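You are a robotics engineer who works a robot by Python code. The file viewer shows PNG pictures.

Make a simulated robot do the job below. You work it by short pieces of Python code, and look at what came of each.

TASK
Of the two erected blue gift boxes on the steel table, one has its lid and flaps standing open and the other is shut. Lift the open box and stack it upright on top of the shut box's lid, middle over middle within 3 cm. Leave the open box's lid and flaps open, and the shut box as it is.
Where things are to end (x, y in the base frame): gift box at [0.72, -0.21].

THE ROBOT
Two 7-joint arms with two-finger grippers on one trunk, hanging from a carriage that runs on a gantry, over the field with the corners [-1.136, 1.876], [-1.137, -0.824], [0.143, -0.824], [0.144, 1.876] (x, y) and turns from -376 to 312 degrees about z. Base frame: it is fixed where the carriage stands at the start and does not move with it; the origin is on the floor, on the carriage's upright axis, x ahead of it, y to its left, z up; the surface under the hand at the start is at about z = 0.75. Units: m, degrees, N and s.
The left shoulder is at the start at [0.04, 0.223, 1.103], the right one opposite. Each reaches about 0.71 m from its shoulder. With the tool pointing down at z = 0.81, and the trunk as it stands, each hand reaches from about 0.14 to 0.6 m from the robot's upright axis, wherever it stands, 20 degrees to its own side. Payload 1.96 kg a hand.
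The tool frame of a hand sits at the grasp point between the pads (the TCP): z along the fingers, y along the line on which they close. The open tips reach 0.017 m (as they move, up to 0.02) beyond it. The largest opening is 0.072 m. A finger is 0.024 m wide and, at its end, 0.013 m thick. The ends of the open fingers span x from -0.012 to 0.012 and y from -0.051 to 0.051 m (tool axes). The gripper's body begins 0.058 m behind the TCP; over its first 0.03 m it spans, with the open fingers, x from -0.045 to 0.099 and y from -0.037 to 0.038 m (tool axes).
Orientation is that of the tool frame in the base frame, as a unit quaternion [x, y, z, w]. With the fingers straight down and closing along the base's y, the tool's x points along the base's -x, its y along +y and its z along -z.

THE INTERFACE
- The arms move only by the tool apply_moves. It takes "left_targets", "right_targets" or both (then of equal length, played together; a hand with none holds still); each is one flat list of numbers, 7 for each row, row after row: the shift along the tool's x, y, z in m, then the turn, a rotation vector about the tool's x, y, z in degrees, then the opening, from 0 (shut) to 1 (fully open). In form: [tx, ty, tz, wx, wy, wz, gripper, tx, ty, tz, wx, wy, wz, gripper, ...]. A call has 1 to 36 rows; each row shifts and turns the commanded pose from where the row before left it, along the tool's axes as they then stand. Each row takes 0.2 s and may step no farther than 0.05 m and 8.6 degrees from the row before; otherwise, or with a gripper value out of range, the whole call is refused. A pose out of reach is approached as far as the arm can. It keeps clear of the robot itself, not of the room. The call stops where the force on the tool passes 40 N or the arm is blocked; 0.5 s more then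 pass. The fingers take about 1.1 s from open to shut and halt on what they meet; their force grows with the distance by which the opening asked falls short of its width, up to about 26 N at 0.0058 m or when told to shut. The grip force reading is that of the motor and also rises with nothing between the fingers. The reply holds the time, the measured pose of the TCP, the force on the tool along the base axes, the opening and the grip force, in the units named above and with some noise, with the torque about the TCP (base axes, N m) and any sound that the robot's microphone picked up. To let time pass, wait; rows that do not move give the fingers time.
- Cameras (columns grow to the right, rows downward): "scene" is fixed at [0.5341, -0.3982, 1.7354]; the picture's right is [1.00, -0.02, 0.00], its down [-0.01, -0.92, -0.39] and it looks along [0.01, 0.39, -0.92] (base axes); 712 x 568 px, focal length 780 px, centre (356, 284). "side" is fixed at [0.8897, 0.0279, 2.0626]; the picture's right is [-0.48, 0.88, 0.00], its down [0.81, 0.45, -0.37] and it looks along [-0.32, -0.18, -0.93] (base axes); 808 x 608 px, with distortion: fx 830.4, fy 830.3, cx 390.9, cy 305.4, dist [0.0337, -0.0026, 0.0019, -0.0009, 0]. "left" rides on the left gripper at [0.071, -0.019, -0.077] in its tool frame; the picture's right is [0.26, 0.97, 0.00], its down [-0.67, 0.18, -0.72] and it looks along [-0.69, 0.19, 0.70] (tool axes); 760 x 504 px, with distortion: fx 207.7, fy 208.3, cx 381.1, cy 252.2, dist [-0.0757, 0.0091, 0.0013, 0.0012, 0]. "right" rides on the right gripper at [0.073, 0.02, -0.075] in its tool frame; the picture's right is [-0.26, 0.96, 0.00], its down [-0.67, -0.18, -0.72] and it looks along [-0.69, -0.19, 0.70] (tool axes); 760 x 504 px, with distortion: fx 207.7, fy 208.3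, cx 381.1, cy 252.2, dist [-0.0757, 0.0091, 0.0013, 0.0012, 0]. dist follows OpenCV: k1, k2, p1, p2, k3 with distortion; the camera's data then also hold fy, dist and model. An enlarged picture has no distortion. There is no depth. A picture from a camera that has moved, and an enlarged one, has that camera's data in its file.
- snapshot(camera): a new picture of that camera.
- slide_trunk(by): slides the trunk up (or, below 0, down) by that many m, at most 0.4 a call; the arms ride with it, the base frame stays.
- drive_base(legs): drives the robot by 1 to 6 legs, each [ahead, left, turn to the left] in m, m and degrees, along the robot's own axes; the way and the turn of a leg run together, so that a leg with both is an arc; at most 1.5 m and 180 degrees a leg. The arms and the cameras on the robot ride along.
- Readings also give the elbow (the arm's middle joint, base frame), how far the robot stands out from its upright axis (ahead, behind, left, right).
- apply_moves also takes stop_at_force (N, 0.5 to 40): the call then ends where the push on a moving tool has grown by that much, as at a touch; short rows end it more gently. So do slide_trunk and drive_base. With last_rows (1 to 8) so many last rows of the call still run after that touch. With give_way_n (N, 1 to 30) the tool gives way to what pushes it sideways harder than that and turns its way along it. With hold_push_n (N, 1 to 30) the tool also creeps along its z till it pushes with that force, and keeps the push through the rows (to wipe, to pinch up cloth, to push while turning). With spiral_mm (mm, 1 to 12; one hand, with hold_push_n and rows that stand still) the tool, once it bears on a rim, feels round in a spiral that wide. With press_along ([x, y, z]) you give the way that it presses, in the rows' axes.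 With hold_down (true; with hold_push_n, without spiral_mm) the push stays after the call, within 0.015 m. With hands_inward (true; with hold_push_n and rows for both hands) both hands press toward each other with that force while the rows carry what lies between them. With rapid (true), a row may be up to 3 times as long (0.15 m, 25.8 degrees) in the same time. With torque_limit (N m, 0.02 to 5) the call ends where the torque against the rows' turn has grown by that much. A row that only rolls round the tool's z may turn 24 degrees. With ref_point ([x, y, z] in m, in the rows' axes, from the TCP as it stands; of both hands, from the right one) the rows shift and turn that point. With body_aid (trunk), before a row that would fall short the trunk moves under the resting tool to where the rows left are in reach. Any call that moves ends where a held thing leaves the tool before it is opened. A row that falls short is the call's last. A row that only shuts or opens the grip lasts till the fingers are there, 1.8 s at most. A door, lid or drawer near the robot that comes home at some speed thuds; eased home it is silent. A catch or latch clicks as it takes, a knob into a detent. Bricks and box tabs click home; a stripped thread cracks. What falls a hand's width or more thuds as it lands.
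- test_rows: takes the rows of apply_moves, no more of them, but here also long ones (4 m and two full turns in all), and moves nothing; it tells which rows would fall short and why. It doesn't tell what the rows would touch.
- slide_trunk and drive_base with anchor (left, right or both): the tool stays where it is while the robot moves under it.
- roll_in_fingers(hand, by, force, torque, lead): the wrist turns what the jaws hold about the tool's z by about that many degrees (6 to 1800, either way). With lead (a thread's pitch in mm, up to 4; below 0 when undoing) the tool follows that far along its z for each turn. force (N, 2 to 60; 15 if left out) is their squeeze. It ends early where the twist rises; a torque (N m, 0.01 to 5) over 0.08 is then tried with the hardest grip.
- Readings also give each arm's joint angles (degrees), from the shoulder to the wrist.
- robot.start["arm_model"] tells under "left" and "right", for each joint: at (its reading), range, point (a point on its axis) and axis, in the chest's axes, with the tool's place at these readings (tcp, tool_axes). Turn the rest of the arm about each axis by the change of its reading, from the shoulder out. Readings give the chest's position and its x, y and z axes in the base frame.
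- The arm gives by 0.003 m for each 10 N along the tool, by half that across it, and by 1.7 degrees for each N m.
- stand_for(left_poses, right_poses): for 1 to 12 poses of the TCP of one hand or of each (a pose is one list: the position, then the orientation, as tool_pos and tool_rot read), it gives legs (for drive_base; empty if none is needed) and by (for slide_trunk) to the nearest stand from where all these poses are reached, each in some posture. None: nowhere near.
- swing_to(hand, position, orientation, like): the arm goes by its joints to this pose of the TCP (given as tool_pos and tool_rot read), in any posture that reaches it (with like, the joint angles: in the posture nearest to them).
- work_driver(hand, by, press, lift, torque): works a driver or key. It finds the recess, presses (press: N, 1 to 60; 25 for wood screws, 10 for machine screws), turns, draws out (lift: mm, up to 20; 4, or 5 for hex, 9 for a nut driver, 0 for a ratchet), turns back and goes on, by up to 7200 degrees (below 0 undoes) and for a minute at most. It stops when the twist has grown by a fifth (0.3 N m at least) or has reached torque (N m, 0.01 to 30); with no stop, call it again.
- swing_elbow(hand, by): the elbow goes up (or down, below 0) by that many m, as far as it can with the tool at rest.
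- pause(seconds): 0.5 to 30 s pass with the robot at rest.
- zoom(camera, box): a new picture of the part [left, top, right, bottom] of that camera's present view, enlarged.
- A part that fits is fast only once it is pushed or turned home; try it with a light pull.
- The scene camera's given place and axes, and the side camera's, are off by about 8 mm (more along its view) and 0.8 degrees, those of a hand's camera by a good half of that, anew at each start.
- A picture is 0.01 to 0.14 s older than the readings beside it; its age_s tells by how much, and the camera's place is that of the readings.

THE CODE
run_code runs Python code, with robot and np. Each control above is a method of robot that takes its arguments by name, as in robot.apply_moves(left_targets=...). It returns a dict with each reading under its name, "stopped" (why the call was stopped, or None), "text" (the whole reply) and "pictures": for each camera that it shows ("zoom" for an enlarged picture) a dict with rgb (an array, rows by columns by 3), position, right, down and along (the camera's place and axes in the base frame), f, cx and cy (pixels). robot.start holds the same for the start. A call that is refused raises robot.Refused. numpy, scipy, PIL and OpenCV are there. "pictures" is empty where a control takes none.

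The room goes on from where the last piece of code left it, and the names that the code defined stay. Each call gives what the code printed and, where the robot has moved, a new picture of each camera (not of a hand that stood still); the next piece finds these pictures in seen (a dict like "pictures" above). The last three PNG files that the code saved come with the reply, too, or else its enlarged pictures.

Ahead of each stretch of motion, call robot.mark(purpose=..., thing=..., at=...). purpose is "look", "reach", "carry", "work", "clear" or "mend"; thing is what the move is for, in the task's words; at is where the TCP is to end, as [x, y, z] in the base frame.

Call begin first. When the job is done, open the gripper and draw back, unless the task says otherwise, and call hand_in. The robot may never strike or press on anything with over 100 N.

Request:
begin()

```text
The code runs in /workdir/runs/start0.
time: 0.0
left_tool_pos: [0.3662, 0.0375, 1.1634]
left_tool_rot: [0.0, 1.0, 0.0, 0.0]
left_ft_force: [-0.5, 0.4, 0.7]
left_moment: [-0.02, 0.01, -0.03]
left_opening: 0.0721
left_finger_force: 0.0
left_joint angles: [163.0, -7.9, 37.7, 78.5, 32.9, -82.0, 5.5]
left_elbow: [0.1356, 0.1721, 1.3431]
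right_tool_pos: [0.3958, -0.295, 1.1139]
right_tool_rot: [0.0, 1.0, 0.0, 0.0]
right_ft_force: [0.6, -0.2, 1.0]
right_moment: [0.04, 0.02, 0.02]
right_opening: 0.072
right_finger_force: 0.1
right_joint angles: [165.4, 4.9, -7.2, 93.2, 9.1, -71.4, -16.9]
right_elbow: [0.1311, -0.25, 1.3454]
trunk travel left (down, up): [-0.426, 0.414]
robot x, y, heading: [-0.0, 0.0018, 0.1]
stands out: [0.441, 0.094, 0.28, 0.346]
chest position: [-0.0, -0.0006, 1.1026]
chest axes: [[1.0, 0.0, 0.0], [0.0, 1.0, 0.0], [0.0, 0.0, 1.0]]
at 0 s; pictures: scene, right, left, side
```

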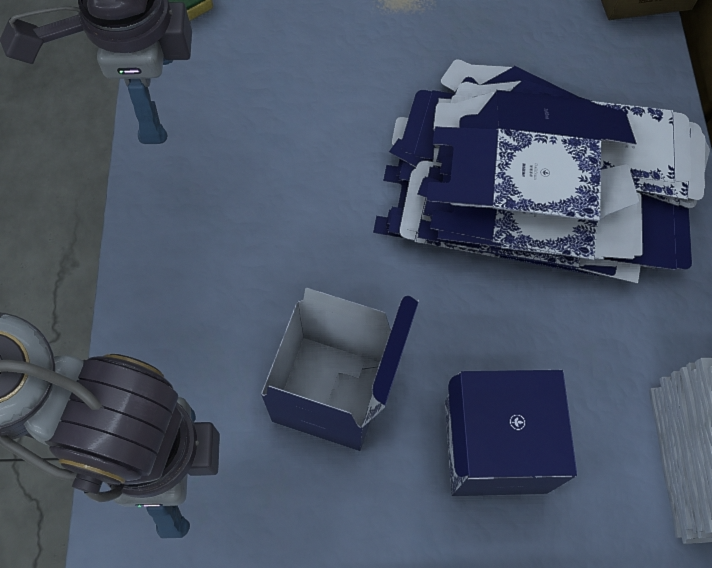

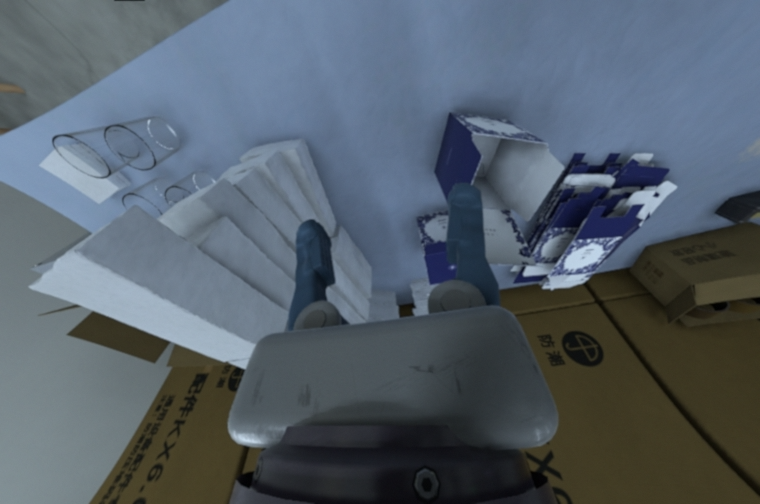

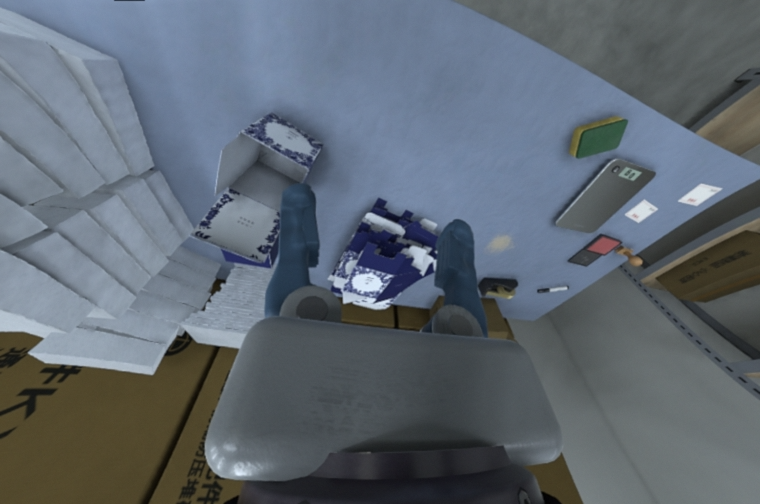

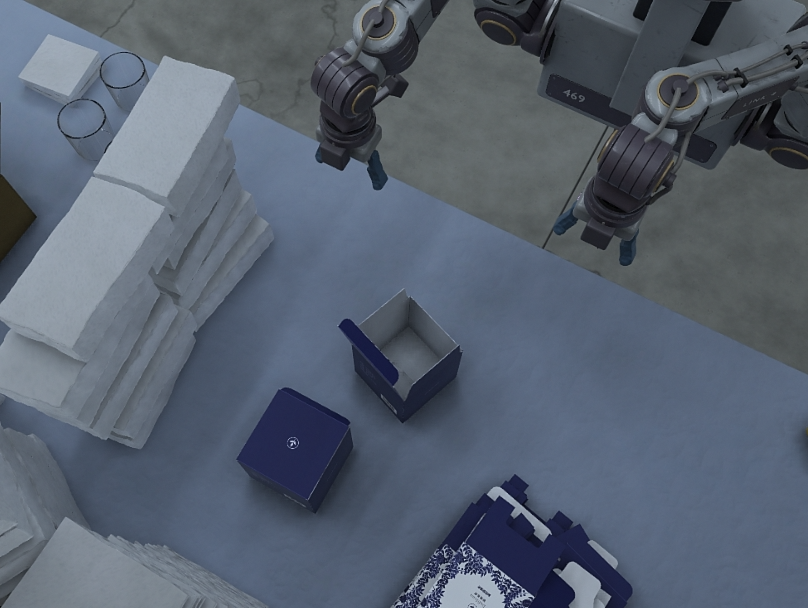

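```python
from PIL import Image
import cv2
print(robot.start.keys())
for k,p in robot.start['pictures'].items():
    print(k,{a:(b if a!='rgb' else b.shape) for a,b in p.items()})
print(robot.start['arm_model'])
Z={}
Z['scene']=robot.zoom(camera='scene',box=[240,270,440,470])['pictures']['zoom']
Z['side']=robot.zoom(camera='side',box=[320,275,480,435])['pictures']['zoom']
Z['right']=robot.zoom(camera='right',box=[400,95,600,295])['pictures']['zoom']
for k,p in Z.items():
    print(k,{a:(b if a!='rgb' else b.shape) for a,b in p.items()})
```

```text
dict_keys(['stopped', 'text', 'time', 'left_tool_pos', 'left_tool_rot', 'left_ft_force', 'left_moment', 'left_opening', 'left_finger_force', 'left_joint angles', 'left_elbow', 'right_tool_pos', 'right_tool_rot', 'right_ft_force', 'right_moment', 'right_opening', 'right_finger_force', 'right_joint angles', 'right_elbow', 'trunk travel left (down, up)', 'robot x, y, heading', 'stands out', 'chest position', 'chest axes', 'pictures', 'arm_model'])
scene {'position': array([ 0.5341, -0.3982,  1.7354]), 'right': array([ 0.9999, -0.0158,  0.    ]), 'down': array([-0.0146, -0.9216, -0.388 ]), 'along': array([ 0.0061,  0.3879, -0.9217]), 'f': 780.3, 'cx': 356.0, 'cy': 284.0, 'age_s': 0.042, 'rgb': (568, 712, 3)}
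right {'position': array([ 0.3206, -0.2728,  1.1889]), 'right': array([2.618e-01, 9.651e-01, 7.000e-04]), 'down': array([ 0.6744, -0.1835,  0.7152]), 'along': array([ 0.6904, -0.1868, -0.6989]), 'f': 207.7, 'cx': 381.1, 'cy': 252.2, 'fy': 208.3, 'dist': array([-0.0757,  0.0091,  0.0013,  0.0012,  0.    ]), 'model': 'radial', 'age_s': 0.031, 'rgb': (504, 760, 3)}
left {'position': array([0.2948, 0.0186, 1.2396]), 'right': array([-2.609e-01,  9.654e-01,  8.000e-04]), 'down': array([0.6748, 0.1819, 0.7152]), 'along': array([ 0.6903,  0.1871, -0.6989]), 'f': 207.7, 'cx': 381.1, 'cy': 252.2, 'fy': 208.3, 'dist': array([-0.0757,  0.0091,  0.0013,  0.0012,  0.    ]), 'model': 'radial', 'age_s': 0.042, 'rgb': (504, 760, 3)}
side {'position': array([0.8897, 0.0279, 2.0626]), 'right': array([-0.482 ,  0.8762,  0.    ]), 'down': array([ 0.8143,  0.448 , -0.369 ]), 'along': array([-0.3233, -0.1779, -0.9294]), 'f': 830.4, 'cx': 390.9, 'cy': 305.4, 'fy': 830.3, 'dist': array([ 0.0337, -0.0026,  0.0019, -0.0009,  0.    ]), 'model': 'radial', 'age_s': 0.047, 'rgb': (608, 808, 3)}
{'left': {'at': [162.98, -7.86, 37.67, 78.52, 32.86, -82.01, 5.55], 'range': [[-66.0, 170.0], [-23.0, 147.0], [-147.0, 147.0], [2.0, 144.0], [-84.0, 84.0], [-115.0, 115.0], [-172.0, 172.0]], 'point': [[0.04, 0.1579, 0.0], [0.04, 0.2227, 0.0], [0.0627, 0.212, 0.0741], [0.1359, 0.1702, 0.2382], [0.2979, 0.0433, 0.2418], [0.3663, 0.0366, 0.2322], [0.3663, 0.0366, 0.1772]], 'axis': [[0.0, -1.0, 0.0], [-0.9562, 0.0, 0.2928], [-0.29, 0.1368, -0.9472], [0.6161, 0.784, -0.0754], [0.1384, -0.0135, 0.9903], [-0.0968, -0.9953, -0.0001], [0.0, -0.0001, 1.0]], 'slides': [False, False, False, False, False, False, False], 'tcp': [0.3663, 0.0366, 0.0592], 'tool_axes': [[-1.0, 0.0001, 0.0], [0.0001, 1.0, 0.0001], [0.0, 0.0001,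 -1.0]]}, 'right': {'at': [165.38, 4.9, -7.21, 93.22, 9.12, -71.42, -16.87], 'range': [[-66.0, 170.0], [-23.0, 147.0], [-147.0, 147.0], [2.0, 144.0], [-84.0, 84.0], [-115.0, 115.0], [-172.0, 172.0]], 'point': [[0.04, -0.1579, 0.0], [0.04, -0.2227, 0.0], [0.0597, -0.2294, 0.0754], [0.1321, -0.2484, 0.244], [0.3326, -0.2755, 0.2062], [0.3956, -0.2946, 0.184], [0.3956, -0.2946, 0.129]], 'axis': [[0.0, -1.0, 0.0], [0.9676, 0.0, -0.2524], [0.2514, -0.0855, 0.9641], [0.1429, 0.9885, 0.0504], [-0.3049, 0.0924, -0.9479], [-0.2902, -0.957, 0.0001], [0.0, -0.0001, -1.0]], 'slides': [False, False, False, False, False, False, False], 'tcp': [0.3956, -0.2946, 0.011], 'tool_axes': [[-1.0, 0.0001, 0.0], [0.0001, 1.0, -0.0001], [0.0, -0.0001, -1.0]]}}
scene {'position': array([ 0.5341, -0.3982,  1.7354]), 'right': array([ 0.9999, -0.0158,  0.    ]), 'down': array([-0.0146, -0.9216, -0.388 ]), 'along': array([ 0.0061,  0.3879, -0.9217]), 'f': 2216.0, 'cx': 401.4, 'cy': 39.8, 'age_s': 0.042, 'rgb': (568, 712, 3)}
side {'position': array([0.8897, 0.0279, 2.0626]), 'right': array([-0.482 ,  0.8762,  0.    ]), 'down': array([ 0.8143,  0.448 , -0.369 ]), 'along': array([-0.3233, -0.1779, -0.9294]), 'f': 3165.5, 'cx': 369.2, 'cy': 116.0, 'age_s': 0.047, 'rgb': (609, 808, 3)}
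right {'position': array([ 0.3206, -0.2728,  1.1889]), 'right': array([2.618e-01, 9.651e-01, 7.000e-04]), 'down': array([ 0.6744, -0.1835,  0.7152]), 'along': array([ 0.6904, -0.1868, -0.6989]), 'f': 465.3, 'cx': 80.5, 'cy': 401.0, 'age_s': 0.031, 'rgb': (505, 760, 3)}
at 0 s; pictures: 002_zoom.png, 003_zoom.png, 004_zoom.png
```

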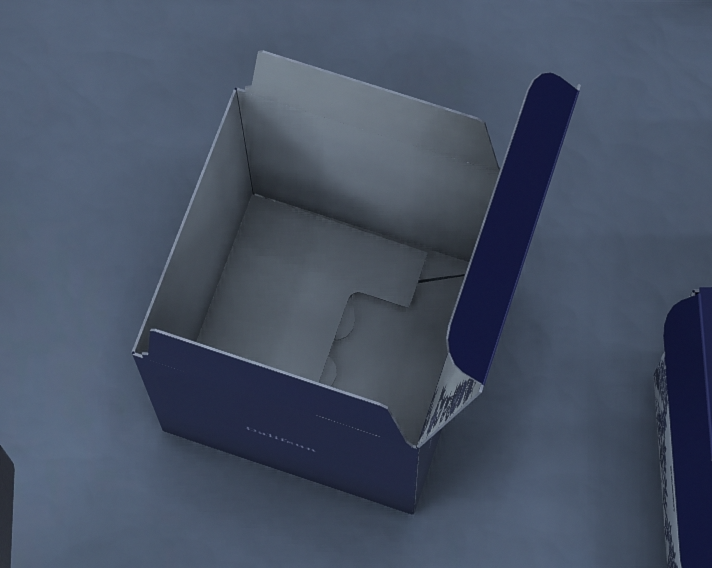

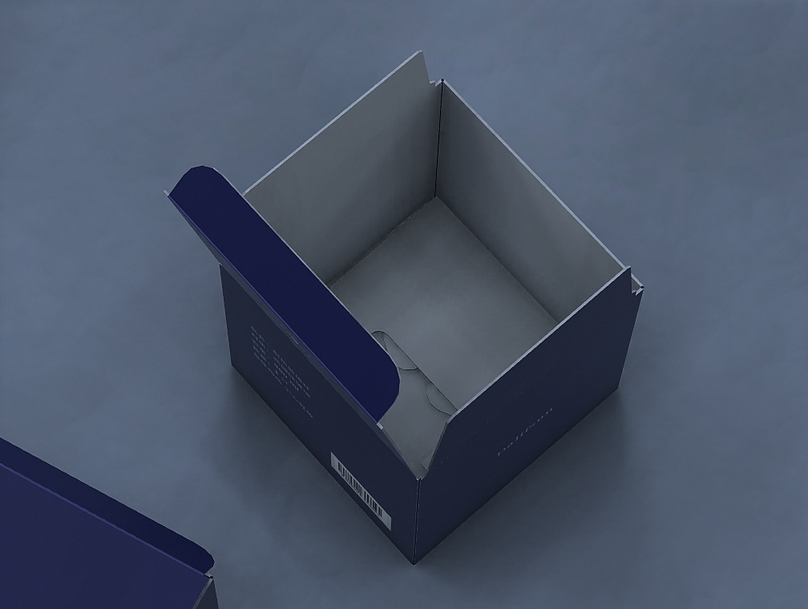

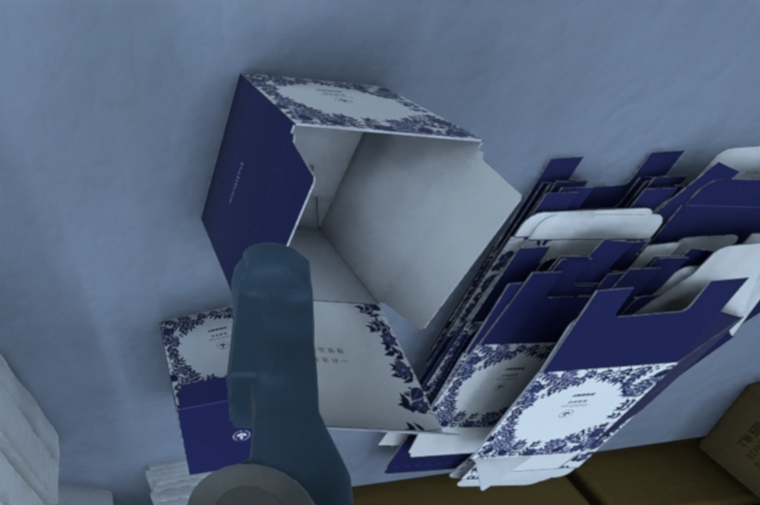

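```python
Y={}
Y['scene']=robot.zoom(camera='scene',box=[420,350,600,510])['pictures']['zoom']
Y['side']=robot.zoom(camera='side',box=[220,375,370,525])['pictures']['zoom']
Z['left']=robot.zoom(camera='left',box=[170,100,350,280])['pictures']['zoom']
```

```text
at 0 s; pictures: 005_zoom.png, 006_zoom.png, 007_zoom.png
```

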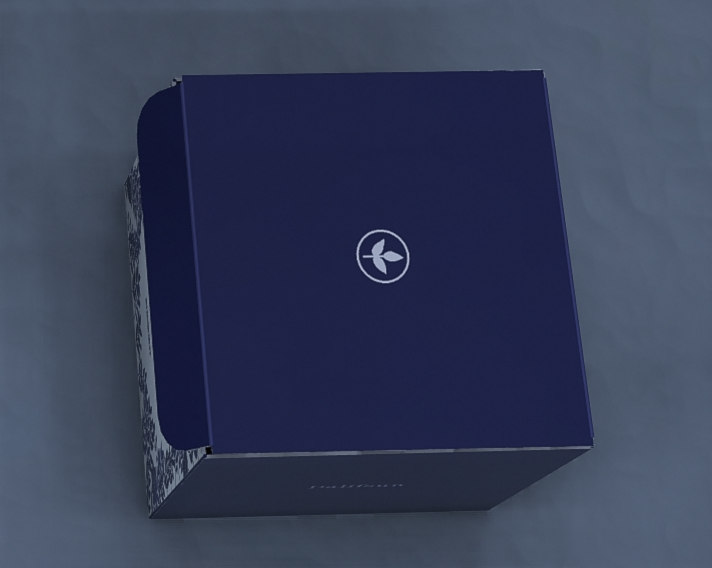

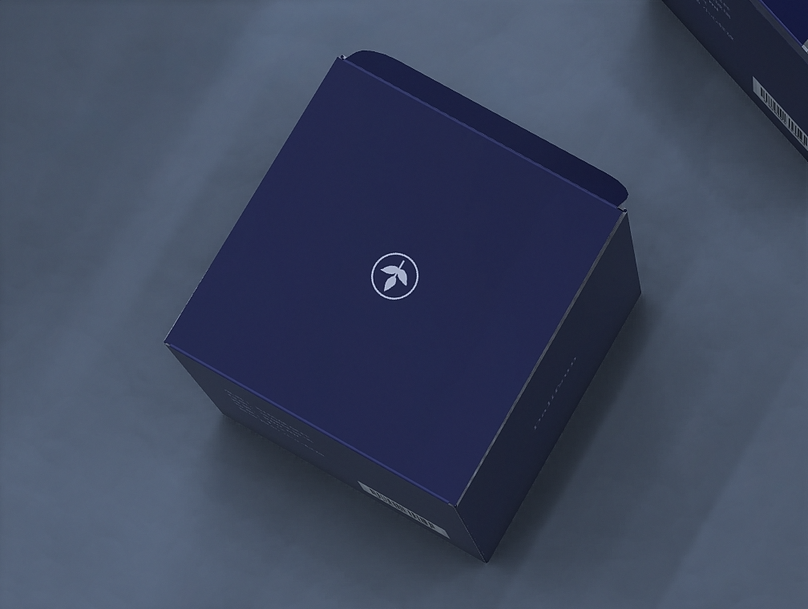

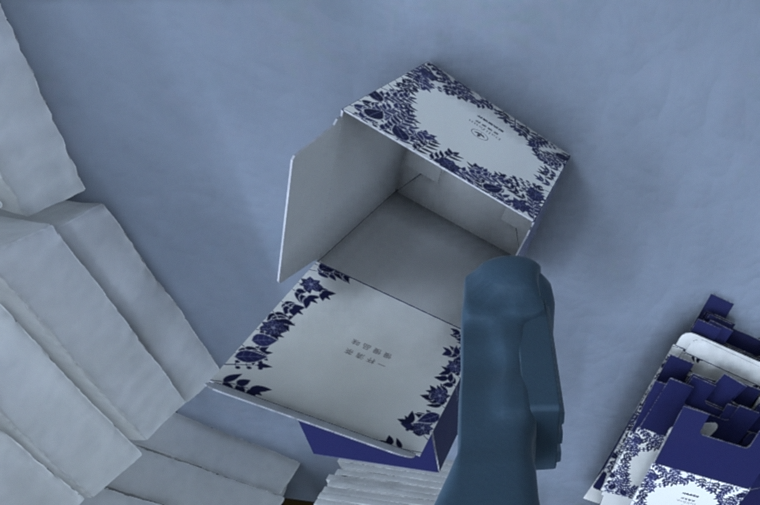

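```python
from scipy.spatial.transform import Rotation as R
from scipy.optimize import least_squares
np.set_printoptions(precision=4,suppress=True)
def ray(p,uv):
    if 'dist' in p and p.get('dist') is not None:
        K=np.array([[p['f'],0,p['cx']],[0,p.get('fy',p['f']),p['cy']],[0,0,1]])
        x,y=cv2.undistortPoints(np.array([[uv]],float),K,np.array(p['dist']))[0,0]
    else:
        x=(uv[0]-p['cx'])/p['f'];y=(uv[1]-p['cy'])/p['f']
    d=p['along']+x*p['right']+y*p['down']
    return np.array(p['position']),d/np.linalg.norm(d)
def tri(obs):
    A=np.zeros((3,3));b=np.zeros(3);rs=[]
    for p,uv in obs:
        o,d=ray(p,uv);M=np.eye(3)-np.outer(d,d);A+=M;b+=M@o;rs.append((o,M))
    X=np.linalg.solve(A,b)
    return X,np.array([np.linalg.norm(M@(X-o)) for o,M in rs])
def onz(p,uv,z):
    o,d=ray(p,uv);return o+d*(z-o[2])/d[2]
O={'At':dict(scene=(134,352),side=(443,80),right=(294,125),left=(343,110)),
'Bt':dict(scene=(236,89),side=(643,289),right=(481,141),left=(533,222)),
'Ct':dict(side=(419,479),right=(380,303)),
'Dt':dict(scene=(418,446),side=(221,264),left=(318,262)),
'Ab':dict(scene=(164,430),right=(241,73),left=(428,62)),
'Bb':dict(side=(619,386),left=(571,157)),
'Cb':dict(side=(414,564)),
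'Db':dict(scene=(414,513),side=(232,364),right=(202,218)),
'lidR':dict(scene=(484,388),side=(166,192),left=(207,384)),
'lidL':dict(scene=(579,88),side=(380,426),left=(420,455),right=(442,430)),
'flapRf':dict(scene=(153,330),side=(420,51),left=(293,157),right=(314,178)),
'flapLf':dict(scene=(260,51),side=(629,267),right=(521,195)),
}
for k,v in O.items():
    if len(v)>1: print(k,*tri([(Z[c],uv) for c,uv in v.items()]))
S={'At':dict(scene=(207,454),side=(340,56)),'Bt':dict(scene=(176,78),side=(627,211)),'Ct':dict(scene=(545,70),side=(457,506)),'Dt':dict(scene=(593,446),side=(165,343)),
'Ab':dict(scene=(150,518)),'Bb':dict(scene=(125,185),side=(641,293)),'Cb':dict(side=(487,562)),'Db':dict(scene=(490,510),side=(223,413)),'logo':dict(scene=(383,256),side=(395,276))}
for k,v in S.items():
    if len(v)>1: print('S',k,*tri([(Y[c],uv) for c,uv in v.items()]))
```

```text
At [ 0.4385 -0.1753  0.8796] [0.0081 0.012  0.0057 0.0031]
Bt [ 0.4785 -0.064   0.8786] [0.0091 0.0122 0.0059 0.0033]
Ct [ 0.5937 -0.103   0.8706] [0.0087 0.0087]
Dt [ 0.5522 -0.216   0.8827] [0.0104 0.0103 0.0025]
Ab [ 0.4324 -0.174   0.7595] [0.0004 0.0027 0.0031]
Bb [ 0.4859 -0.0688  0.7328] [0.0009 0.0009]
Db [ 0.5502 -0.2134  0.7366] [0.009  0.0128 0.0044]
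lidR [ 0.5719 -0.2226  1.0015] [0.0089 0.0093 0.0031]
lidL [ 0.6088 -0.1105  0.9946] [0.0076 0.0115 0.0049 0.0077]
flapRf [ 0.4507 -0.18    0.9291] [0.0075 0.012  0.0035 0.0065]
flapLf [ 0.4899 -0.0664  0.9252] [0.008  0.0126 0.0047]
S At [ 0.6649 -0.2726  0.8789] [0.0101 0.0101]
S Bt [ 0.6637 -0.1539  0.878 ] [0.0101 0.0101]
S Ct [ 0.7821 -0.1532  0.878 ] [0.01 0.01]
S Dt [ 0.7832 -0.2719  0.8757] [0.0101 0.0101]
S Bb [ 0.663  -0.1541  0.7384] [0.0112 0.0112]
S Db [ 0.7834 -0.2725  0.7383] [0.0107 0.0107]
S logo [ 0.724  -0.2131  0.8798] [0.0102 0.0102]
at 0 s; pictures: none, as the robot has not moved
```

```python
cams=['scene','side','right','left']
def proj(p,X,corr=None):
    M=np.array([p['right'],p['down'],p['along']]).T;o=np.array(p['position'])
    if corr is not None:
        o=o+M@corr[:3];M=M@R.from_rotvec(corr[3:]).as_matrix()
    c=M.T@(X-o);x,y=c[0]/c[2],c[1]/c[2]
    if p.get('dist') is not None:
        k1,k2,p1,p2,k3=p['dist'];r2=x*x+y*y;s=1+k1*r2+k2*r2*r2+k3*r2**3
        x,y=x*s+2*p1*x*y+p2*(r2+2*x*x),y*s+p1*(r2+2*y*y)+2*p2*x*y
    return np.array([p['f']*x+p['cx'],p.get('fy',p['f'])*y+p['cy']])
sg={'A':(-1,-1),'B':(-1,1),'C':(1,1),'D':(1,-1)}
def corner(k,c,yaw,dim,z0):
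    s=sg[k[0]];v=R.from_euler('z',yaw).apply([s[0]*dim[0]/2,s[1]*dim[1]/2,0])
    return np.array([c[0]+v[0],c[1]+v[1],z0+(dim[2] if k[1]=='t' else 0)])
free=['lidR','lidL','flapRf','flapLf']
def unpack(x):
    return dict(oc=x[0:2],oy=x[2],sc=x[3:5],sy=x[5],dim=x[6:9],z0=x[9],corr={c:x[10+6*i:16+6*i] for i,c in enumerate(cams)},free={k:x[34+3*i:37+3*i] for i,k in enumerate(free)})
def res(x):
    u=unpack(x);r=[]
    for k,v in O.items():
        X=u['free'][k] if k in free else corner(k,u['oc'],u['oy'],u['dim'],u['z0'])
        for c,uv in v.items(): r+=list((proj(Z[c],X,u['corr'][c])-uv)/2)
    for k,v in S.items():
        X=np.r_[u['sc'],u['z0']+u['dim'][2]+0.001] if k=='logo' else corner(k,u['sc'],u['sy'],u['dim'],u['z0'])
        for c,uv in v.items(): r+=list((proj(Y[c],X,u['corr'][c])-uv)/2)
    for c in cams:
        s=1 if c in('scene','side') else 0.55
        r+=list(u['corr'][c][:3]/(np.array([0.006,0.006,0.01])*s))+list(u['corr'][c][3:]/np.radians(0.6*s))
    r.append((u['z0']-0.75)/0.01)
    return np.array(r)
x0=np.r_[0.515,-0.14,-0.33,0.723,-0.213,0,0.12,0.12,0.13,0.75,np.zeros(24),np.concatenate([tri([(Z[c],uv) for c,uv in O[k].items()])[0] for k in free])]
sol=least_squares(res,x0,loss='soft_l1',x_scale=0.01);U=unpack(sol.x)
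print(U,np.degrees(U['oy']),np.degrees(U['sy']));print(np.round(res(sol.x),1))
print(np.sqrt(np.diag(np.linalg.inv(sol.jac.T@sol.jac)))[:10])
for k in ['At','Bt','Ct','Dt']:print(k,corner(k,U['oc'],U['oy'],U['dim'],U['z0']))
```

```text
{'oc': array([ 0.5146, -0.1362]), 'oy': np.float64(-0.3421052003157447), 'sc': array([ 0.7213, -0.2099]), 'sy': np.float64(0.00415015312940814), 'dim': array([0.1181, 0.1182, 0.1342]), 'z0': np.float64(0.747578444064655), 'corr': {'scene': array([-0.0036,  0.0035,  0.0002,  0.0024,  0.0122,  0.0019]), 'side': array([ 0.0072, -0.0008, -0.0014,  0.004 ,  0.0041, -0.0027]), 'right': array([-0.0004,  0.0055, -0.0004, -0.0023, -0.0007,  0.0043]), 'left': array([ 0.0005, -0.0012,  0.0053,  0.0023,  0.0056,  0.0008])}, 'free': {'lidR': array([ 0.57  , -0.2182,  0.9991]), 'lidL': array([ 0.6084, -0.1085,  0.9963]), 'flapRf': array([ 0.4512, -0.1767,  0.9304]), 'flapLf': array([ 0.491 , -0.0651,  0.9312])}} -19.60118412756977 0.23778625864809738
[-0.1  0.1 -0.3 -0.2  0.5 -0.2 -0.5  0.1  0.3 -0.7  0.1 -0.8  1.  -0.3
  0.2 -0.   0.5  0.5 -0.1  0.4  0.5  0.3 -0.3 -0.9  0.1 -0.  -0.1 -0.
 -0.3  0.3  0.5  0.1 -1.   0.6  0.  -0.6 -0.1  0.1 -0.2  0.2  0.2  0.1
 -0.1  0.1 -0.2 -0.1 -0.6 -0.4  0.9  0.3  0.  -0.4  0.4  0.2 -1.1 -0.3
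 -0.7  0.1 -0.1 -0.   0.2  0.2 -0.1 -0.  -0.2  0.1  0.2 -0.   0.2 -0.1
 -0.1 -0.  -0.3  0.8  0.9  0.5 -0.1  0.4 -0.4  0.1 -0.6  0.2 -0.6  0.6
  0.7 -0.2  0.1 -0.2  0.7 -0.2  1.  -0.4 -0.4 -0.3 -0.1  0.1 -0.1 -0.5
  0.2 -0.2 -1.3  0.4  1.1 -0.1 -0.6  0.6  0.   0.2  1.2  0.2  1.2 -0.1
 -0.1  0.4  0.4 -0.3 -0.1  1.7 -0.1 -0.4 -0.1  0.7  0.2 -0.3  1.   0.4
  1.   0.1 -0.2]
[0.0036 0.0028 0.0055 0.0043 0.0031 0.0058 0.001  0.001  0.0019 0.006 ]
At [ 0.4391 -0.172   0.8817]
Bt [ 0.4788 -0.0607  0.8817]
Ct [ 0.5901 -0.1003  0.8817]
Dt [ 0.5504 -0.2117  0.8817]
at 0 s; pictures: none, as the robot has not moved
```

```python
def toolR(yaw):
    n=np.array([np.cos(yaw),np.sin(yaw),0]);y=-n;z=np.array([0,0,-1.]);return R.from_matrix(np.array([np.cross(y,z),y,z]).T)
oy,sy=U['oy'],U['sy'];H=U['dim'][2];z0=U['z0'];W=U['dim'][0]
n_o=np.array([np.cos(oy),np.sin(oy),0]);n_s=np.array([np.cos(sy),np.sin(sy),0])
Pg=np.r_[U['oc'],z0+H-0.015]-n_o*W/2
Pp=np.r_[U['sc'],z0+2*H-0.015]-n_s*W/2
Rg,Rp=toolR(oy),toolR(sy)
up=np.array([0,0,1.])
poses=[list(Pg+0.08*up)+list(Rg.as_quat()),list(Pg)+list(Rg.as_quat()),list(Pg+0.18*up)+list(Rg.as_quat()),list(Pp+0.04*up)+list(Rp.as_quat()),list(Pp)+list(Rp.as_quat()),list(Pp+0.08*up)+list(Rp.as_quat())]
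print(Pg,Pp)
print(robot.stand_for(right_poses=[[float(a) for a in p] for p in poses])['text'])
G1=robot.zoom(camera='side',box=[290,40,440,200])['pictures']['zoom']
G2=robot.zoom(camera='scene',box=[0,0,210,160])['pictures']['zoom']
G3=robot.zoom(camera='side',box=[530,130,700,280])['pictures']['zoom']
```

```text
[ 0.4589 -0.1163  0.8667] [ 0.6623 -0.2101  1.0009]
legs: [[0.1406, 0.0001, 0.0], [0.0, 0.0, 15.0]]
by: 0.1
at 0 s; pictures: scene, side, 009_zoom.png, 010_zoom.png, 011_zoom.png
```

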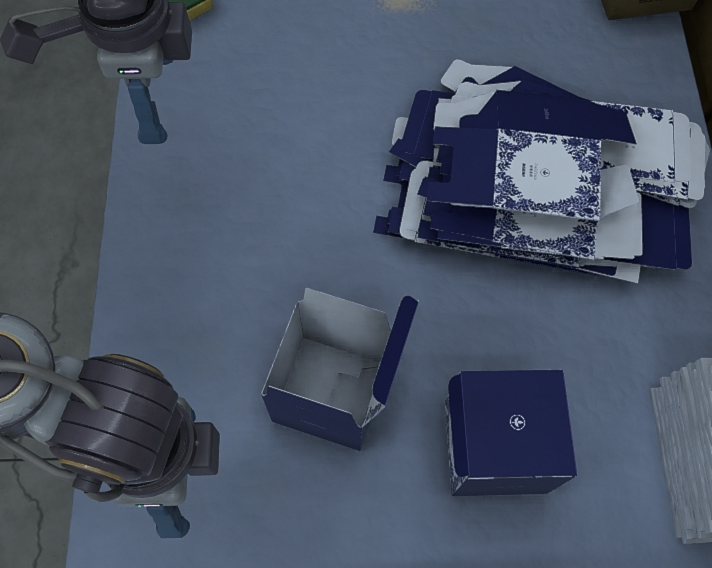

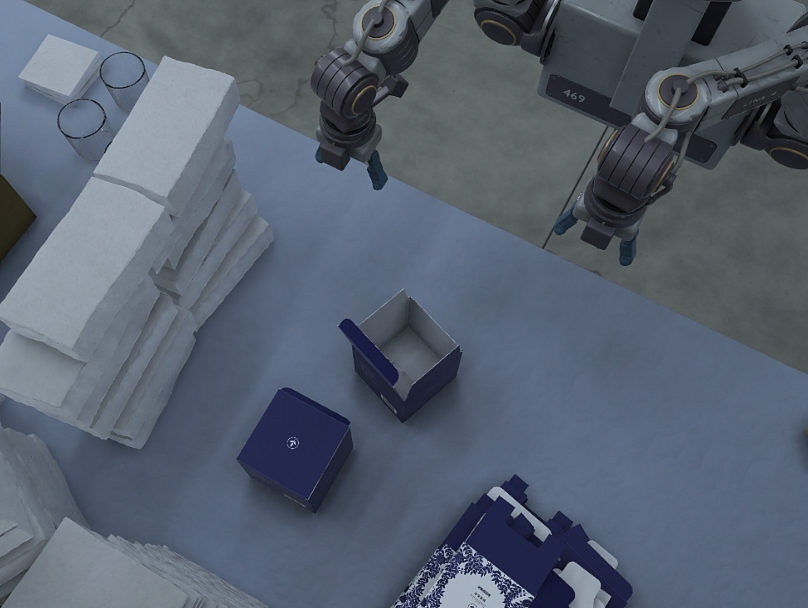

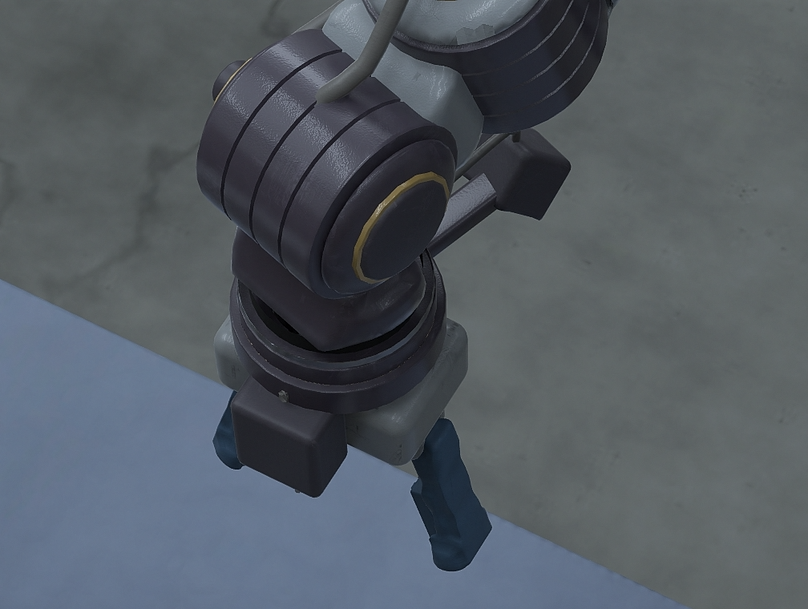

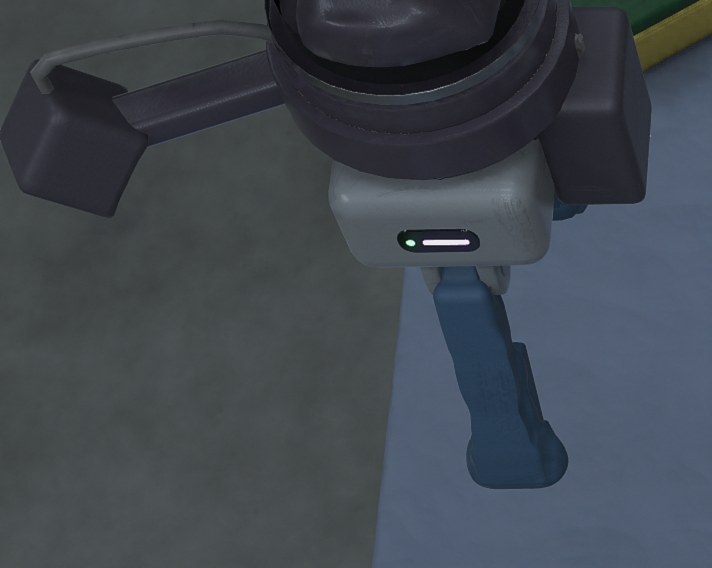

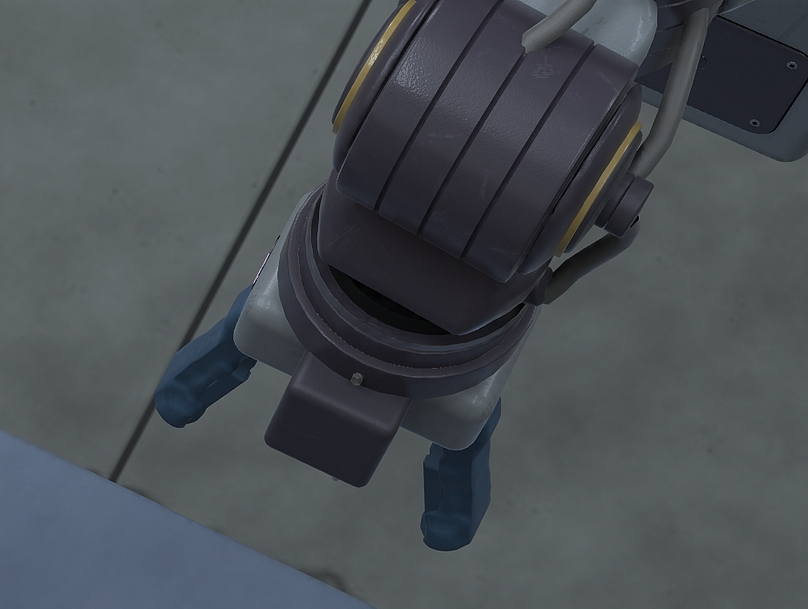

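```python
am=robot.start['arm_model']['right'];q0=np.array(am['at']);rng=np.array(am['range'])
def fk(q):
    Rm=np.eye(3);t=np.zeros(3);pts=[]
    for i in range(7):
        p=np.array(am['point'][i]);a=np.array(am['axis'][i]);a=a/np.linalg.norm(a)
        pts.append(Rm@p+t)
        Ri=R.from_rotvec(a*np.radians(q[i]-q0[i])).as_matrix()
        t=t+Rm@(p-Ri@p);Rm=Rm@Ri
    return Rm@np.array(am['tcp'])+t,Rm@np.array(am['tool_axes']).T,pts
def ik(P,Rt,stand,qi):
    x,y,h,dz=stand;Rb=R.from_euler('z',h,degrees=True)
    Pc=Rb.inv().apply(P-np.array([x,y,1.1026+dz]));Rc=(Rb.inv()*Rt)
    def f(q):
        p,M,_=fk(q);return np.r_[(p-Pc)*1000,np.degrees((R.from_matrix(M)*Rc.inv()).as_rotvec())*2,(q-qi)*0.02]
    s=least_squares(f,np.clip(qi,rng[:,0]+.1,rng[:,1]-.1),bounds=(rng[:,0],rng[:,1]))
    return s.x,np.linalg.norm(s.fun[:6]),Rb.apply(fk(s.x)[2][3])+np.array([x,y,1.1026+dz])
for stand in [(0.14,0,0,0),(0.135,0.02,15,0),(0.135,0.03,25,0),(0.135,0.0,25,0.0),(0.135,0.02,15,0.1),(0.135,0.0,35,0.0)]:
    print(stand);q=q0
    for p in poses:
        q,e,el=ik(np.array(p[:3]),R.from_quat(p[3:]),stand,q);print('  ',np.round(p[:3],3),np.round(q),round(e,1),np.round(el,2))
sp=robot.start['pictures']
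print('table edge',onz(sp['scene'],(66,566),z0),onz(sp['scene'],(117,110),z0))
print('foam base',onz(sp['side'],(274,236),z0),onz(sp['side'],(141,448),z0))
print('foam top',tri([(sp['side'],(236,79)),(sp['right'],(135,205))]))
```

```text
(0.14, 0, 0, 0)
   [ 0.459 -0.116  0.947] [160. -10.  17. 124.  -4. -33. -48.] 0.0 [ 0.29 -0.17  1.33]
   [ 0.459 -0.116  0.867] [144. -15.  15. 123.  -3. -19. -49.] 0.0 [ 0.35 -0.15  1.29]
   [ 0.459 -0.116  1.047] [170.   4.  28. 118.  14. -54. -54.] 0.0 [ 0.25 -0.23  1.36]
   [ 0.662 -0.21   1.041] [132.  -1.   1.  57.  -1. -75. -88.] 0.0 [ 0.39 -0.22  1.26]
   [ 0.662 -0.21   1.001] [130.  -1.   0.  61.  -1. -69. -88.] 0.0 [ 0.4  -0.22  1.25]
   [ 0.662 -0.21   1.081] [134.  -1.   1.  51.  -1. -82. -88.] 0.0 [ 0.39 -0.22  1.26]
(0.135, 0.02, 15, 0)
   [ 0.459 -0.116  0.947] [167.   1.   3. 139.   2. -27. -54.] 0.0 [ 0.32 -0.17  1.35]
   [ 0.459 -0.116  0.867] [147.   1.   3. 137.   2.  -9. -54.] 0.0 [ 0.39 -0.14  1.3 ]
   [ 0.459 -0.116  1.047] [170.  36.  39. 131.  58. -49. -65.] 0.0 [ 0.32 -0.3   1.32]
   [ 0.662 -0.21   1.041] [ 146.   17.    1.   77.   35.  -64. -116.] 0.0 [ 0.41 -0.22  1.29]
   [ 0.662 -0.21   1.001] [ 143.   20.    3.   80.   33.  -57. -114.] 0.0 [ 0.42 -0.22  1.28]
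   [ 0.662 -0.21   1.081] [ 148.   14.   -3.   72.   34.  -72. -117.] 0.0 [ 0.4 -0.2  1.3]
(0.135, 0.03, 25, 0)
   [ 0.459 -0.116  0.947] [170.   3. -13. 144.   0. -30. -59.] 11.1 [ 0.34 -0.14  1.35]
   [ 0.459 -0.116  0.867] [119.  67.  58. 144.  78.  -4. -62.] 4.8 [ 0.47 -0.32  1.15]
   [ 0.459 -0.116  1.047] [170.  56.  50. 140.  84. -49. -65.] 3.5 [ 0.39 -0.32  1.26]
   [ 0.662 -0.21   1.041] [ 155.   35.    5.   81.   65.  -52. -136.] 0.0 [ 0.43 -0.24  1.29]
   [ 0.662 -0.21   1.001] [ 153.   40.    7.   86.   62.  -45. -132.] 0.0 [ 0.44 -0.25  1.27]
   [ 0.662 -0.21   1.081] [ 156.   28.   -0.   76.   65.  -62. -140.] 0.0 [ 0.42 -0.22  1.3 ]
(0.135, 0.0, 25, 0.0)
   [ 0.459 -0.116  0.947] [129.  60.  71. 144.  84. -26. -53.] 5.2 [ 0.47 -0.33  1.19]
   [ 0.459 -0.116  0.867] [108.  61.  71. 144.  81.  -2. -53.] 0.4 [ 0.49 -0.32  1.14]
   [ 0.459 -0.116  1.047] [159.  54.  62. 138.  84. -48. -59.] 0.0 [ 0.41 -0.33  1.26]
   [ 0.662 -0.21   1.041] [ 152.   35.   13.   81.   70.  -50. -134.] 0.0 [ 0.44 -0.26  1.28]
   [ 0.662 -0.21   1.001] [ 150.   40.   15.   86.   66.  -43. -129.] 0.0 [ 0.45 -0.28  1.27]
   [ 0.662 -0.21   1.081] [ 154.   28.    8.   75.   71.  -60. -139.] 0.0 [ 0.43 -0.24  1.3 ]
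(0.135, 0.02, 15, 0.1)
   [ 0.459 -0.116  0.947] [141.  -0.   2. 136.   1.  -6. -54.] 0.0 [ 0.41 -0.14  1.39]
   [ 0.459 -0.116  0.867] [121.  -0.   2. 127.   1.   6. -54.] 0.0 [ 0.46 -0.12  1.31]
   [ 0.459 -0.116  1.047] [167.   1.   3. 139.   2. -27. -54.] 0.0 [ 0.32 -0.16  1.45]
   [ 0.662 -0.21   1.041] [136.  11. -17.  85.  -7. -50. -89.] 0.0 [ 0.44 -0.19  1.37]
   [ 0.662 -0.21   1.001] [130.  12. -16.  84.  -7. -45. -89.] 0.0 [ 0.45 -0.19  1.35]
   [ 0.662 -0.21   1.081] [141.  10. -18.  84.  -7. -56. -89.] 0.0 [ 0.42 -0.19  1.38]
(0.135, 0.0, 35, 0.0)
   [ 0.459 -0.116  0.947] [154.  69.  44. 144.  84. -34. -58.] 25.4 [ 0.49 -0.32  1.19]
   [ 0.459 -0.116  0.867] [113.  76.  65. 144.  84.  -9. -58.] 19.8 [ 0.51 -0.31  1.13]
   [ 0.459 -0.116  1.047] [170.  55.  52. 144.  84. -53. -51.] 23.5 [ 0.45 -0.3   1.27]
   [ 0.662 -0.21   1.041] [ 170.   45.    1.   90.   77.  -44. -136.] 0.0 [ 0.45 -0.28  1.28]
   [ 0.662 -0.21   1.001] [ 169.   51.    0.   94.   73.  -37. -131.] 0.0 [ 0.46 -0.29  1.26]
   [ 0.662 -0.21   1.081] [ 169.   38.   -1.   83.   79.  -52. -142.] 0.0 [ 0.44 -0.25  1.3 ]
table edge [ 0.1892 -0.3417  0.7476] [0.1829 0.3094 0.7476]
foam base [ 0.4162 -0.4676  0.7476] [ 0.8366 -0.454   0.7476]
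foam top (array([ 0.3414, -0.5321,  1.0404]), array([0.0132, 0.0132]))
at 0 s; pictures: none, as the robot has not moved
```

```python
for stand in [(0.13,0.04,0,0),(0.13,0.06,0,0),(0.12,0.06,0,0),(0.11,0.06,0,0)]:
    print(stand);q=q0
    for p in poses:
        q,e,el=ik(np.array(p[:3]),R.from_quat(p[3:]),stand,q);print('  ',np.round(p[:3],3),np.round(q),round(e,1),np.round(el,2))
def rows_from(P0,R0,path):
    out=[];P,Rr=np.array(P0),R0
    for Pn,Rn,g in path:
        out+=list(Rr.inv().apply(Pn-P))+list(np.degrees((Rr.inv()*Rn).as_rotvec()))+[g];P,Rr=Pn,Rn
    return [float(a) for a in out]
def bez(ctrl,N,ease=True):
    ctrl=np.array(ctrl);from math import comb
    t=np.linspace(0,1,400);n=len(ctrl)-1
    C=sum(comb(n,i)*((1-t)**(n-i)*t**i)[:,None]*ctrl[i] for i in range(n+1))
    s=np.r_[0,np.cumsum(np.linalg.norm(np.diff(C,axis=0),axis=1))];s/=s[-1]
    u=np.arange(1,N+1)/N
    if ease:u=u*u*(3-2*u)
    return np.array([np.interp(u,s,C[:,k]) for k in range(3)]).T,u
def slerp(R0,R1,u): return R0*R.from_rotvec((R0.inv()*R1).as_rotvec()*u)
def show(r):
    print('stopped',r['stopped'])
    for k in ['time','right_tool_pos','right_tool_rot','right_ft_force','right_moment','right_opening','right_finger_force','right_joint angles','right_elbow','robot x, y, heading','chest position']: print(k,r.get(k))
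```

```text
(0.13, 0.04, 0, 0)
   [ 0.459 -0.116  0.947] [159.  -7.  10. 125.  -4. -33. -57.] 0.0 [ 0.29 -0.15  1.33]
   [ 0.459 -0.116  0.867] [143. -10.   9. 123.  -3. -19. -57.] 0.0 [ 0.35 -0.13  1.29]
   [ 0.459 -0.116  1.047] [170.   8.  23. 119.  19. -53. -64.] 0.0 [ 0.24 -0.21  1.35]
   [ 0.662 -0.21   1.041] [129.   2.  -2.  51.   1. -78. -94.] 0.0 [ 0.39 -0.19  1.25]
   [ 0.662 -0.21   1.001] [127.   3.  -2.  56.   1. -71. -94.] 0.0 [ 0.4  -0.2   1.24]
   [ 0.662 -0.21   1.081] [130.   2.  -2.  44.   1. -86. -94.] 0.0 [ 0.39 -0.19  1.25]
(0.13, 0.06, 0, 0)
   [ 0.459 -0.116  0.947] [159.  -5.   7. 126.  -3. -33. -60.] 0.0 [ 0.29 -0.13  1.33]
   [ 0.459 -0.116  0.867] [143.  -7.   6. 124.  -2. -18. -61.] 0.0 [ 0.35 -0.13  1.29]
   [ 0.459 -0.116  1.047] [170.  11.  22. 119.  24. -53. -69.] 0.0 [ 0.24 -0.2   1.35]
   [ 0.662 -0.21   1.041] [129.   4.  -2.  50.   4. -78. -99.] 0.1 [ 0.39 -0.18  1.24]
   [ 0.662 -0.21   1.001] [126.   5.  -2.  55.   4. -71. -99.] 0.0 [ 0.4  -0.18  1.23]
   [ 0.662 -0.21   1.081] [129.   4.  -3.  43.   3. -86. -98.] 0.0 [ 0.39 -0.18  1.25]
(0.12, 0.06, 0, 0)
   [ 0.459 -0.116  0.947] [158.  -6.   6. 123.  -4. -34. -61.] 0.0 [ 0.28 -0.13  1.33]
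   [ 0.459 -0.116  0.867] [142.  -8.   5. 122.  -3. -20. -61.] 0.0 [ 0.34 -0.13  1.29]
   [ 0.459 -0.116  1.047] [170.   7.  17. 117.  16. -54. -67.] 0.0 [ 0.23 -0.18  1.35]
   [ 0.662 -0.21   1.041] [125.   4.  -3.  44.  -1. -81. -95.] 0.1 [ 0.39 -0.18  1.23]
   [ 0.662 -0.21   1.001] [123.   5.  -3.  49.  -1. -74. -95.] 0.0 [ 0.39 -0.18  1.22]
   [ 0.662 -0.21   1.081] [124.   5.  -3.  34.  -1. -90. -95.] 0.0 [ 0.39 -0.18  1.23]
(0.11, 0.06, 0, 0)
   [ 0.459 -0.116  0.947] [156.  -6.   5. 121.  -4. -35. -61.] 0.0 [ 0.28 -0.13  1.33]
   [ 0.459 -0.116  0.867] [141.  -8.   4. 119.  -3. -21. -61.] 0.0 [ 0.33 -0.12  1.28]
   [ 0.459 -0.116  1.047] [170.  -1.   9. 115.   1. -55. -62.] 0.0 [ 0.22 -0.15  1.35]
   [ 0.662 -0.21   1.041] [120.   5.  -4.  34.  -6. -85. -90.] 0.1 [ 0.39 -0.19  1.21]
   [ 0.662 -0.21   1.001] [119.   5.  -4.  41.  -7. -78. -90.] 0.0 [ 0.39 -0.19  1.2 ]
   [ 0.662 -0.21   1.081] [116.   5.  -2.  18.  -3. -98. -93.] 0.1 [ 0.4  -0.19  1.19]
at 0 s; pictures: none, as the robot has not moved
```

```python
Pg=np.r_[U['oc'],z0+H-0.012]-n_o*W/2
robot.mark(purpose='reach',thing='open gift box',at=[float(a) for a in Pg])
r=robot.drive_base(legs=[[0.125,0.02,0]]);show(r)
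P0=np.array(r['right_tool_pos']);R0=R.from_quat(r['right_tool_rot'])
Ppre=Pg+0.055*up
pts,u=bez([P0,[0.485,-0.17,1.06],[Pg[0],Pg[1],1.03],Ppre],15)
path=[(p,slerp(R0,Rg,min(1,a/0.9)),1-0.4*min(1,a/0.7)) for p,a in zip(pts,u)]
rows=rows_from(P0,R0,path)
t=robot.test_rows(right_targets=rows);print(t['text'])
print(np.array(rows).reshape(-1,7))
```

```text
stopped None
time 1.5
right_tool_pos [0.5211, -0.2764, 1.1142]
right_tool_rot [0.002, 1.0, 0.0, 0.001]
right_ft_force [0.0, 0.6, 0.0]
right_moment [0.04, 0.03, -0.01]
right_opening 0.072
right_finger_force 0.1
right_joint angles [165.4, 4.9, -7.2, 93.2, 9.1, -71.4, -16.9]
right_elbow [0.2563, -0.2313, 1.3472]
robot x, y, heading [0.1243, 0.0174, -0.3]
chest position [0.1271, 0.02, 1.1032]
every row is in reach
[[ 0.001   0.003   0.0015 -0.001   0.0014 -0.9998  0.9927]
 [ 0.0028  0.0084  0.0043 -0.0028  0.004  -2.8135  0.9722]
 [ 0.0037  0.0132  0.0067 -0.0043  0.0061 -4.3481  0.9406]
 [ 0.0036  0.0172  0.0087 -0.0056  0.0079 -5.6037  0.8998]
 [ 0.0023  0.0203  0.0107 -0.0066  0.0093 -6.5803  0.8519]
 [ 0.0002  0.0222  0.0126 -0.0073  0.0103 -7.2779  0.7989]
 [-0.0024  0.0224  0.0149 -0.0077  0.0109 -7.6964  0.7428]
 [-0.0047  0.0205  0.0176 -0.0078  0.0111 -7.8359  0.6858]
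 [-0.006   0.0164  0.0205 -0.0077  0.0109 -7.6964  0.6297]
 [-0.0056  0.011   0.0223 -0.0073  0.0103 -7.2779  0.6   ]
 [-0.004   0.0061  0.0219 -0.0066  0.0093 -6.5803  0.6   ]
 [-0.0022  0.0027  0.0193 -0.0056  0.0079 -5.6037  0.6   ]
 [-0.0009  0.0009  0.0152 -0.0003  0.0004 -0.3139  0.6   ]
 [-0.0002  0.0002  0.0099  0.      0.      0.      0.6   ]
 [-0.      0.      0.0035  0.      0.      0.      0.6   ]]
at 2 s; pictures: scene, right, left, side
```

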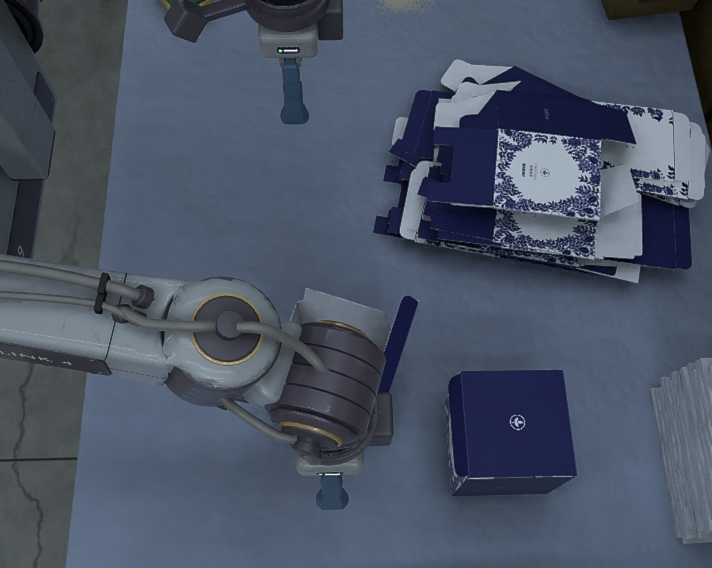

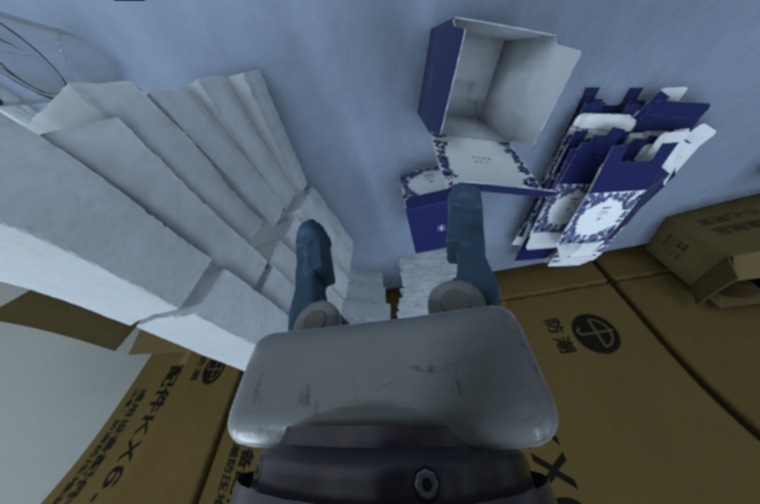

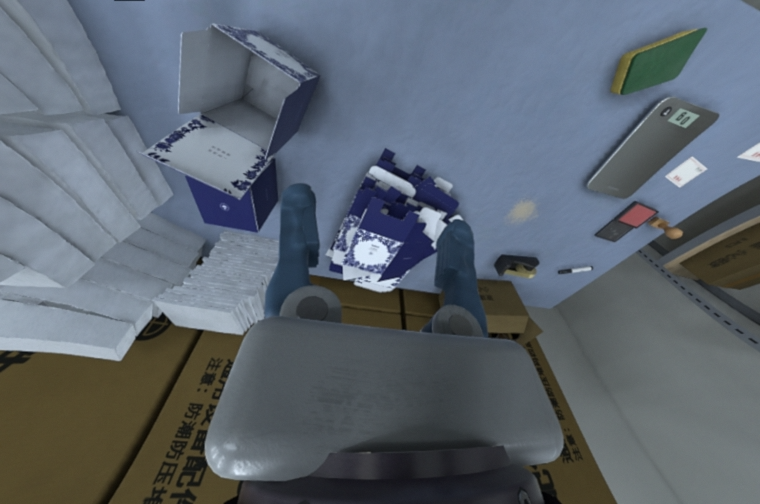

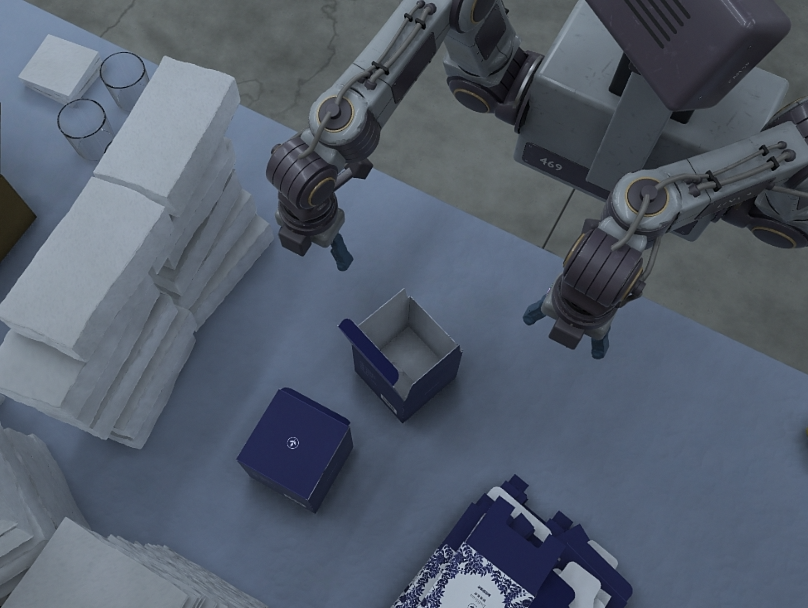

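```python
r=robot.apply_moves(right_targets=rows);show(r)
p=r['pictures']['right']
for k in ['At','Bt','Ct','Dt']:print(k,proj(p,corner(k,U['oc'],U['oy'],U['dim'],U['z0']),U['corr']['right']))
N1=robot.zoom(camera='right',box=[150,0,560,290])['pictures']['zoom']
for k in ['At','Bt','Ct','Dt']:print(k,proj(N1,corner(k,U['oc'],U['oy'],U['dim'],U['z0']),U['corr']['right']))
```

```text
stopped None
time 4.9
right_tool_pos [0.4588, -0.117, 0.9254]
right_tool_rot [-0.576, 0.817, -0.001, -0.002]
right_ft_force [0.0, 0.0, -0.2]
right_moment [-0.02, 0.0, -0.04]
right_opening 0.0429
right_finger_force 0.1
right_joint angles [153.8, -9.6, 13.2, 122.5, -2.7, -30.1, -53.2]
right_elbow [0.3025, -0.1532, 1.321]
robot x, y, heading [0.1247, 0.0175, -0.3]
chest position [0.1272, 0.02, 1.1033]
Traceback (most recent call last):
  File "code9", line 3, in <module>
    p=r['pictures']['right']
      ~~~~~~~~~~~~~^^^^^^^^^
KeyError: 'right'
at 5 s; pictures: scene, right, side
```

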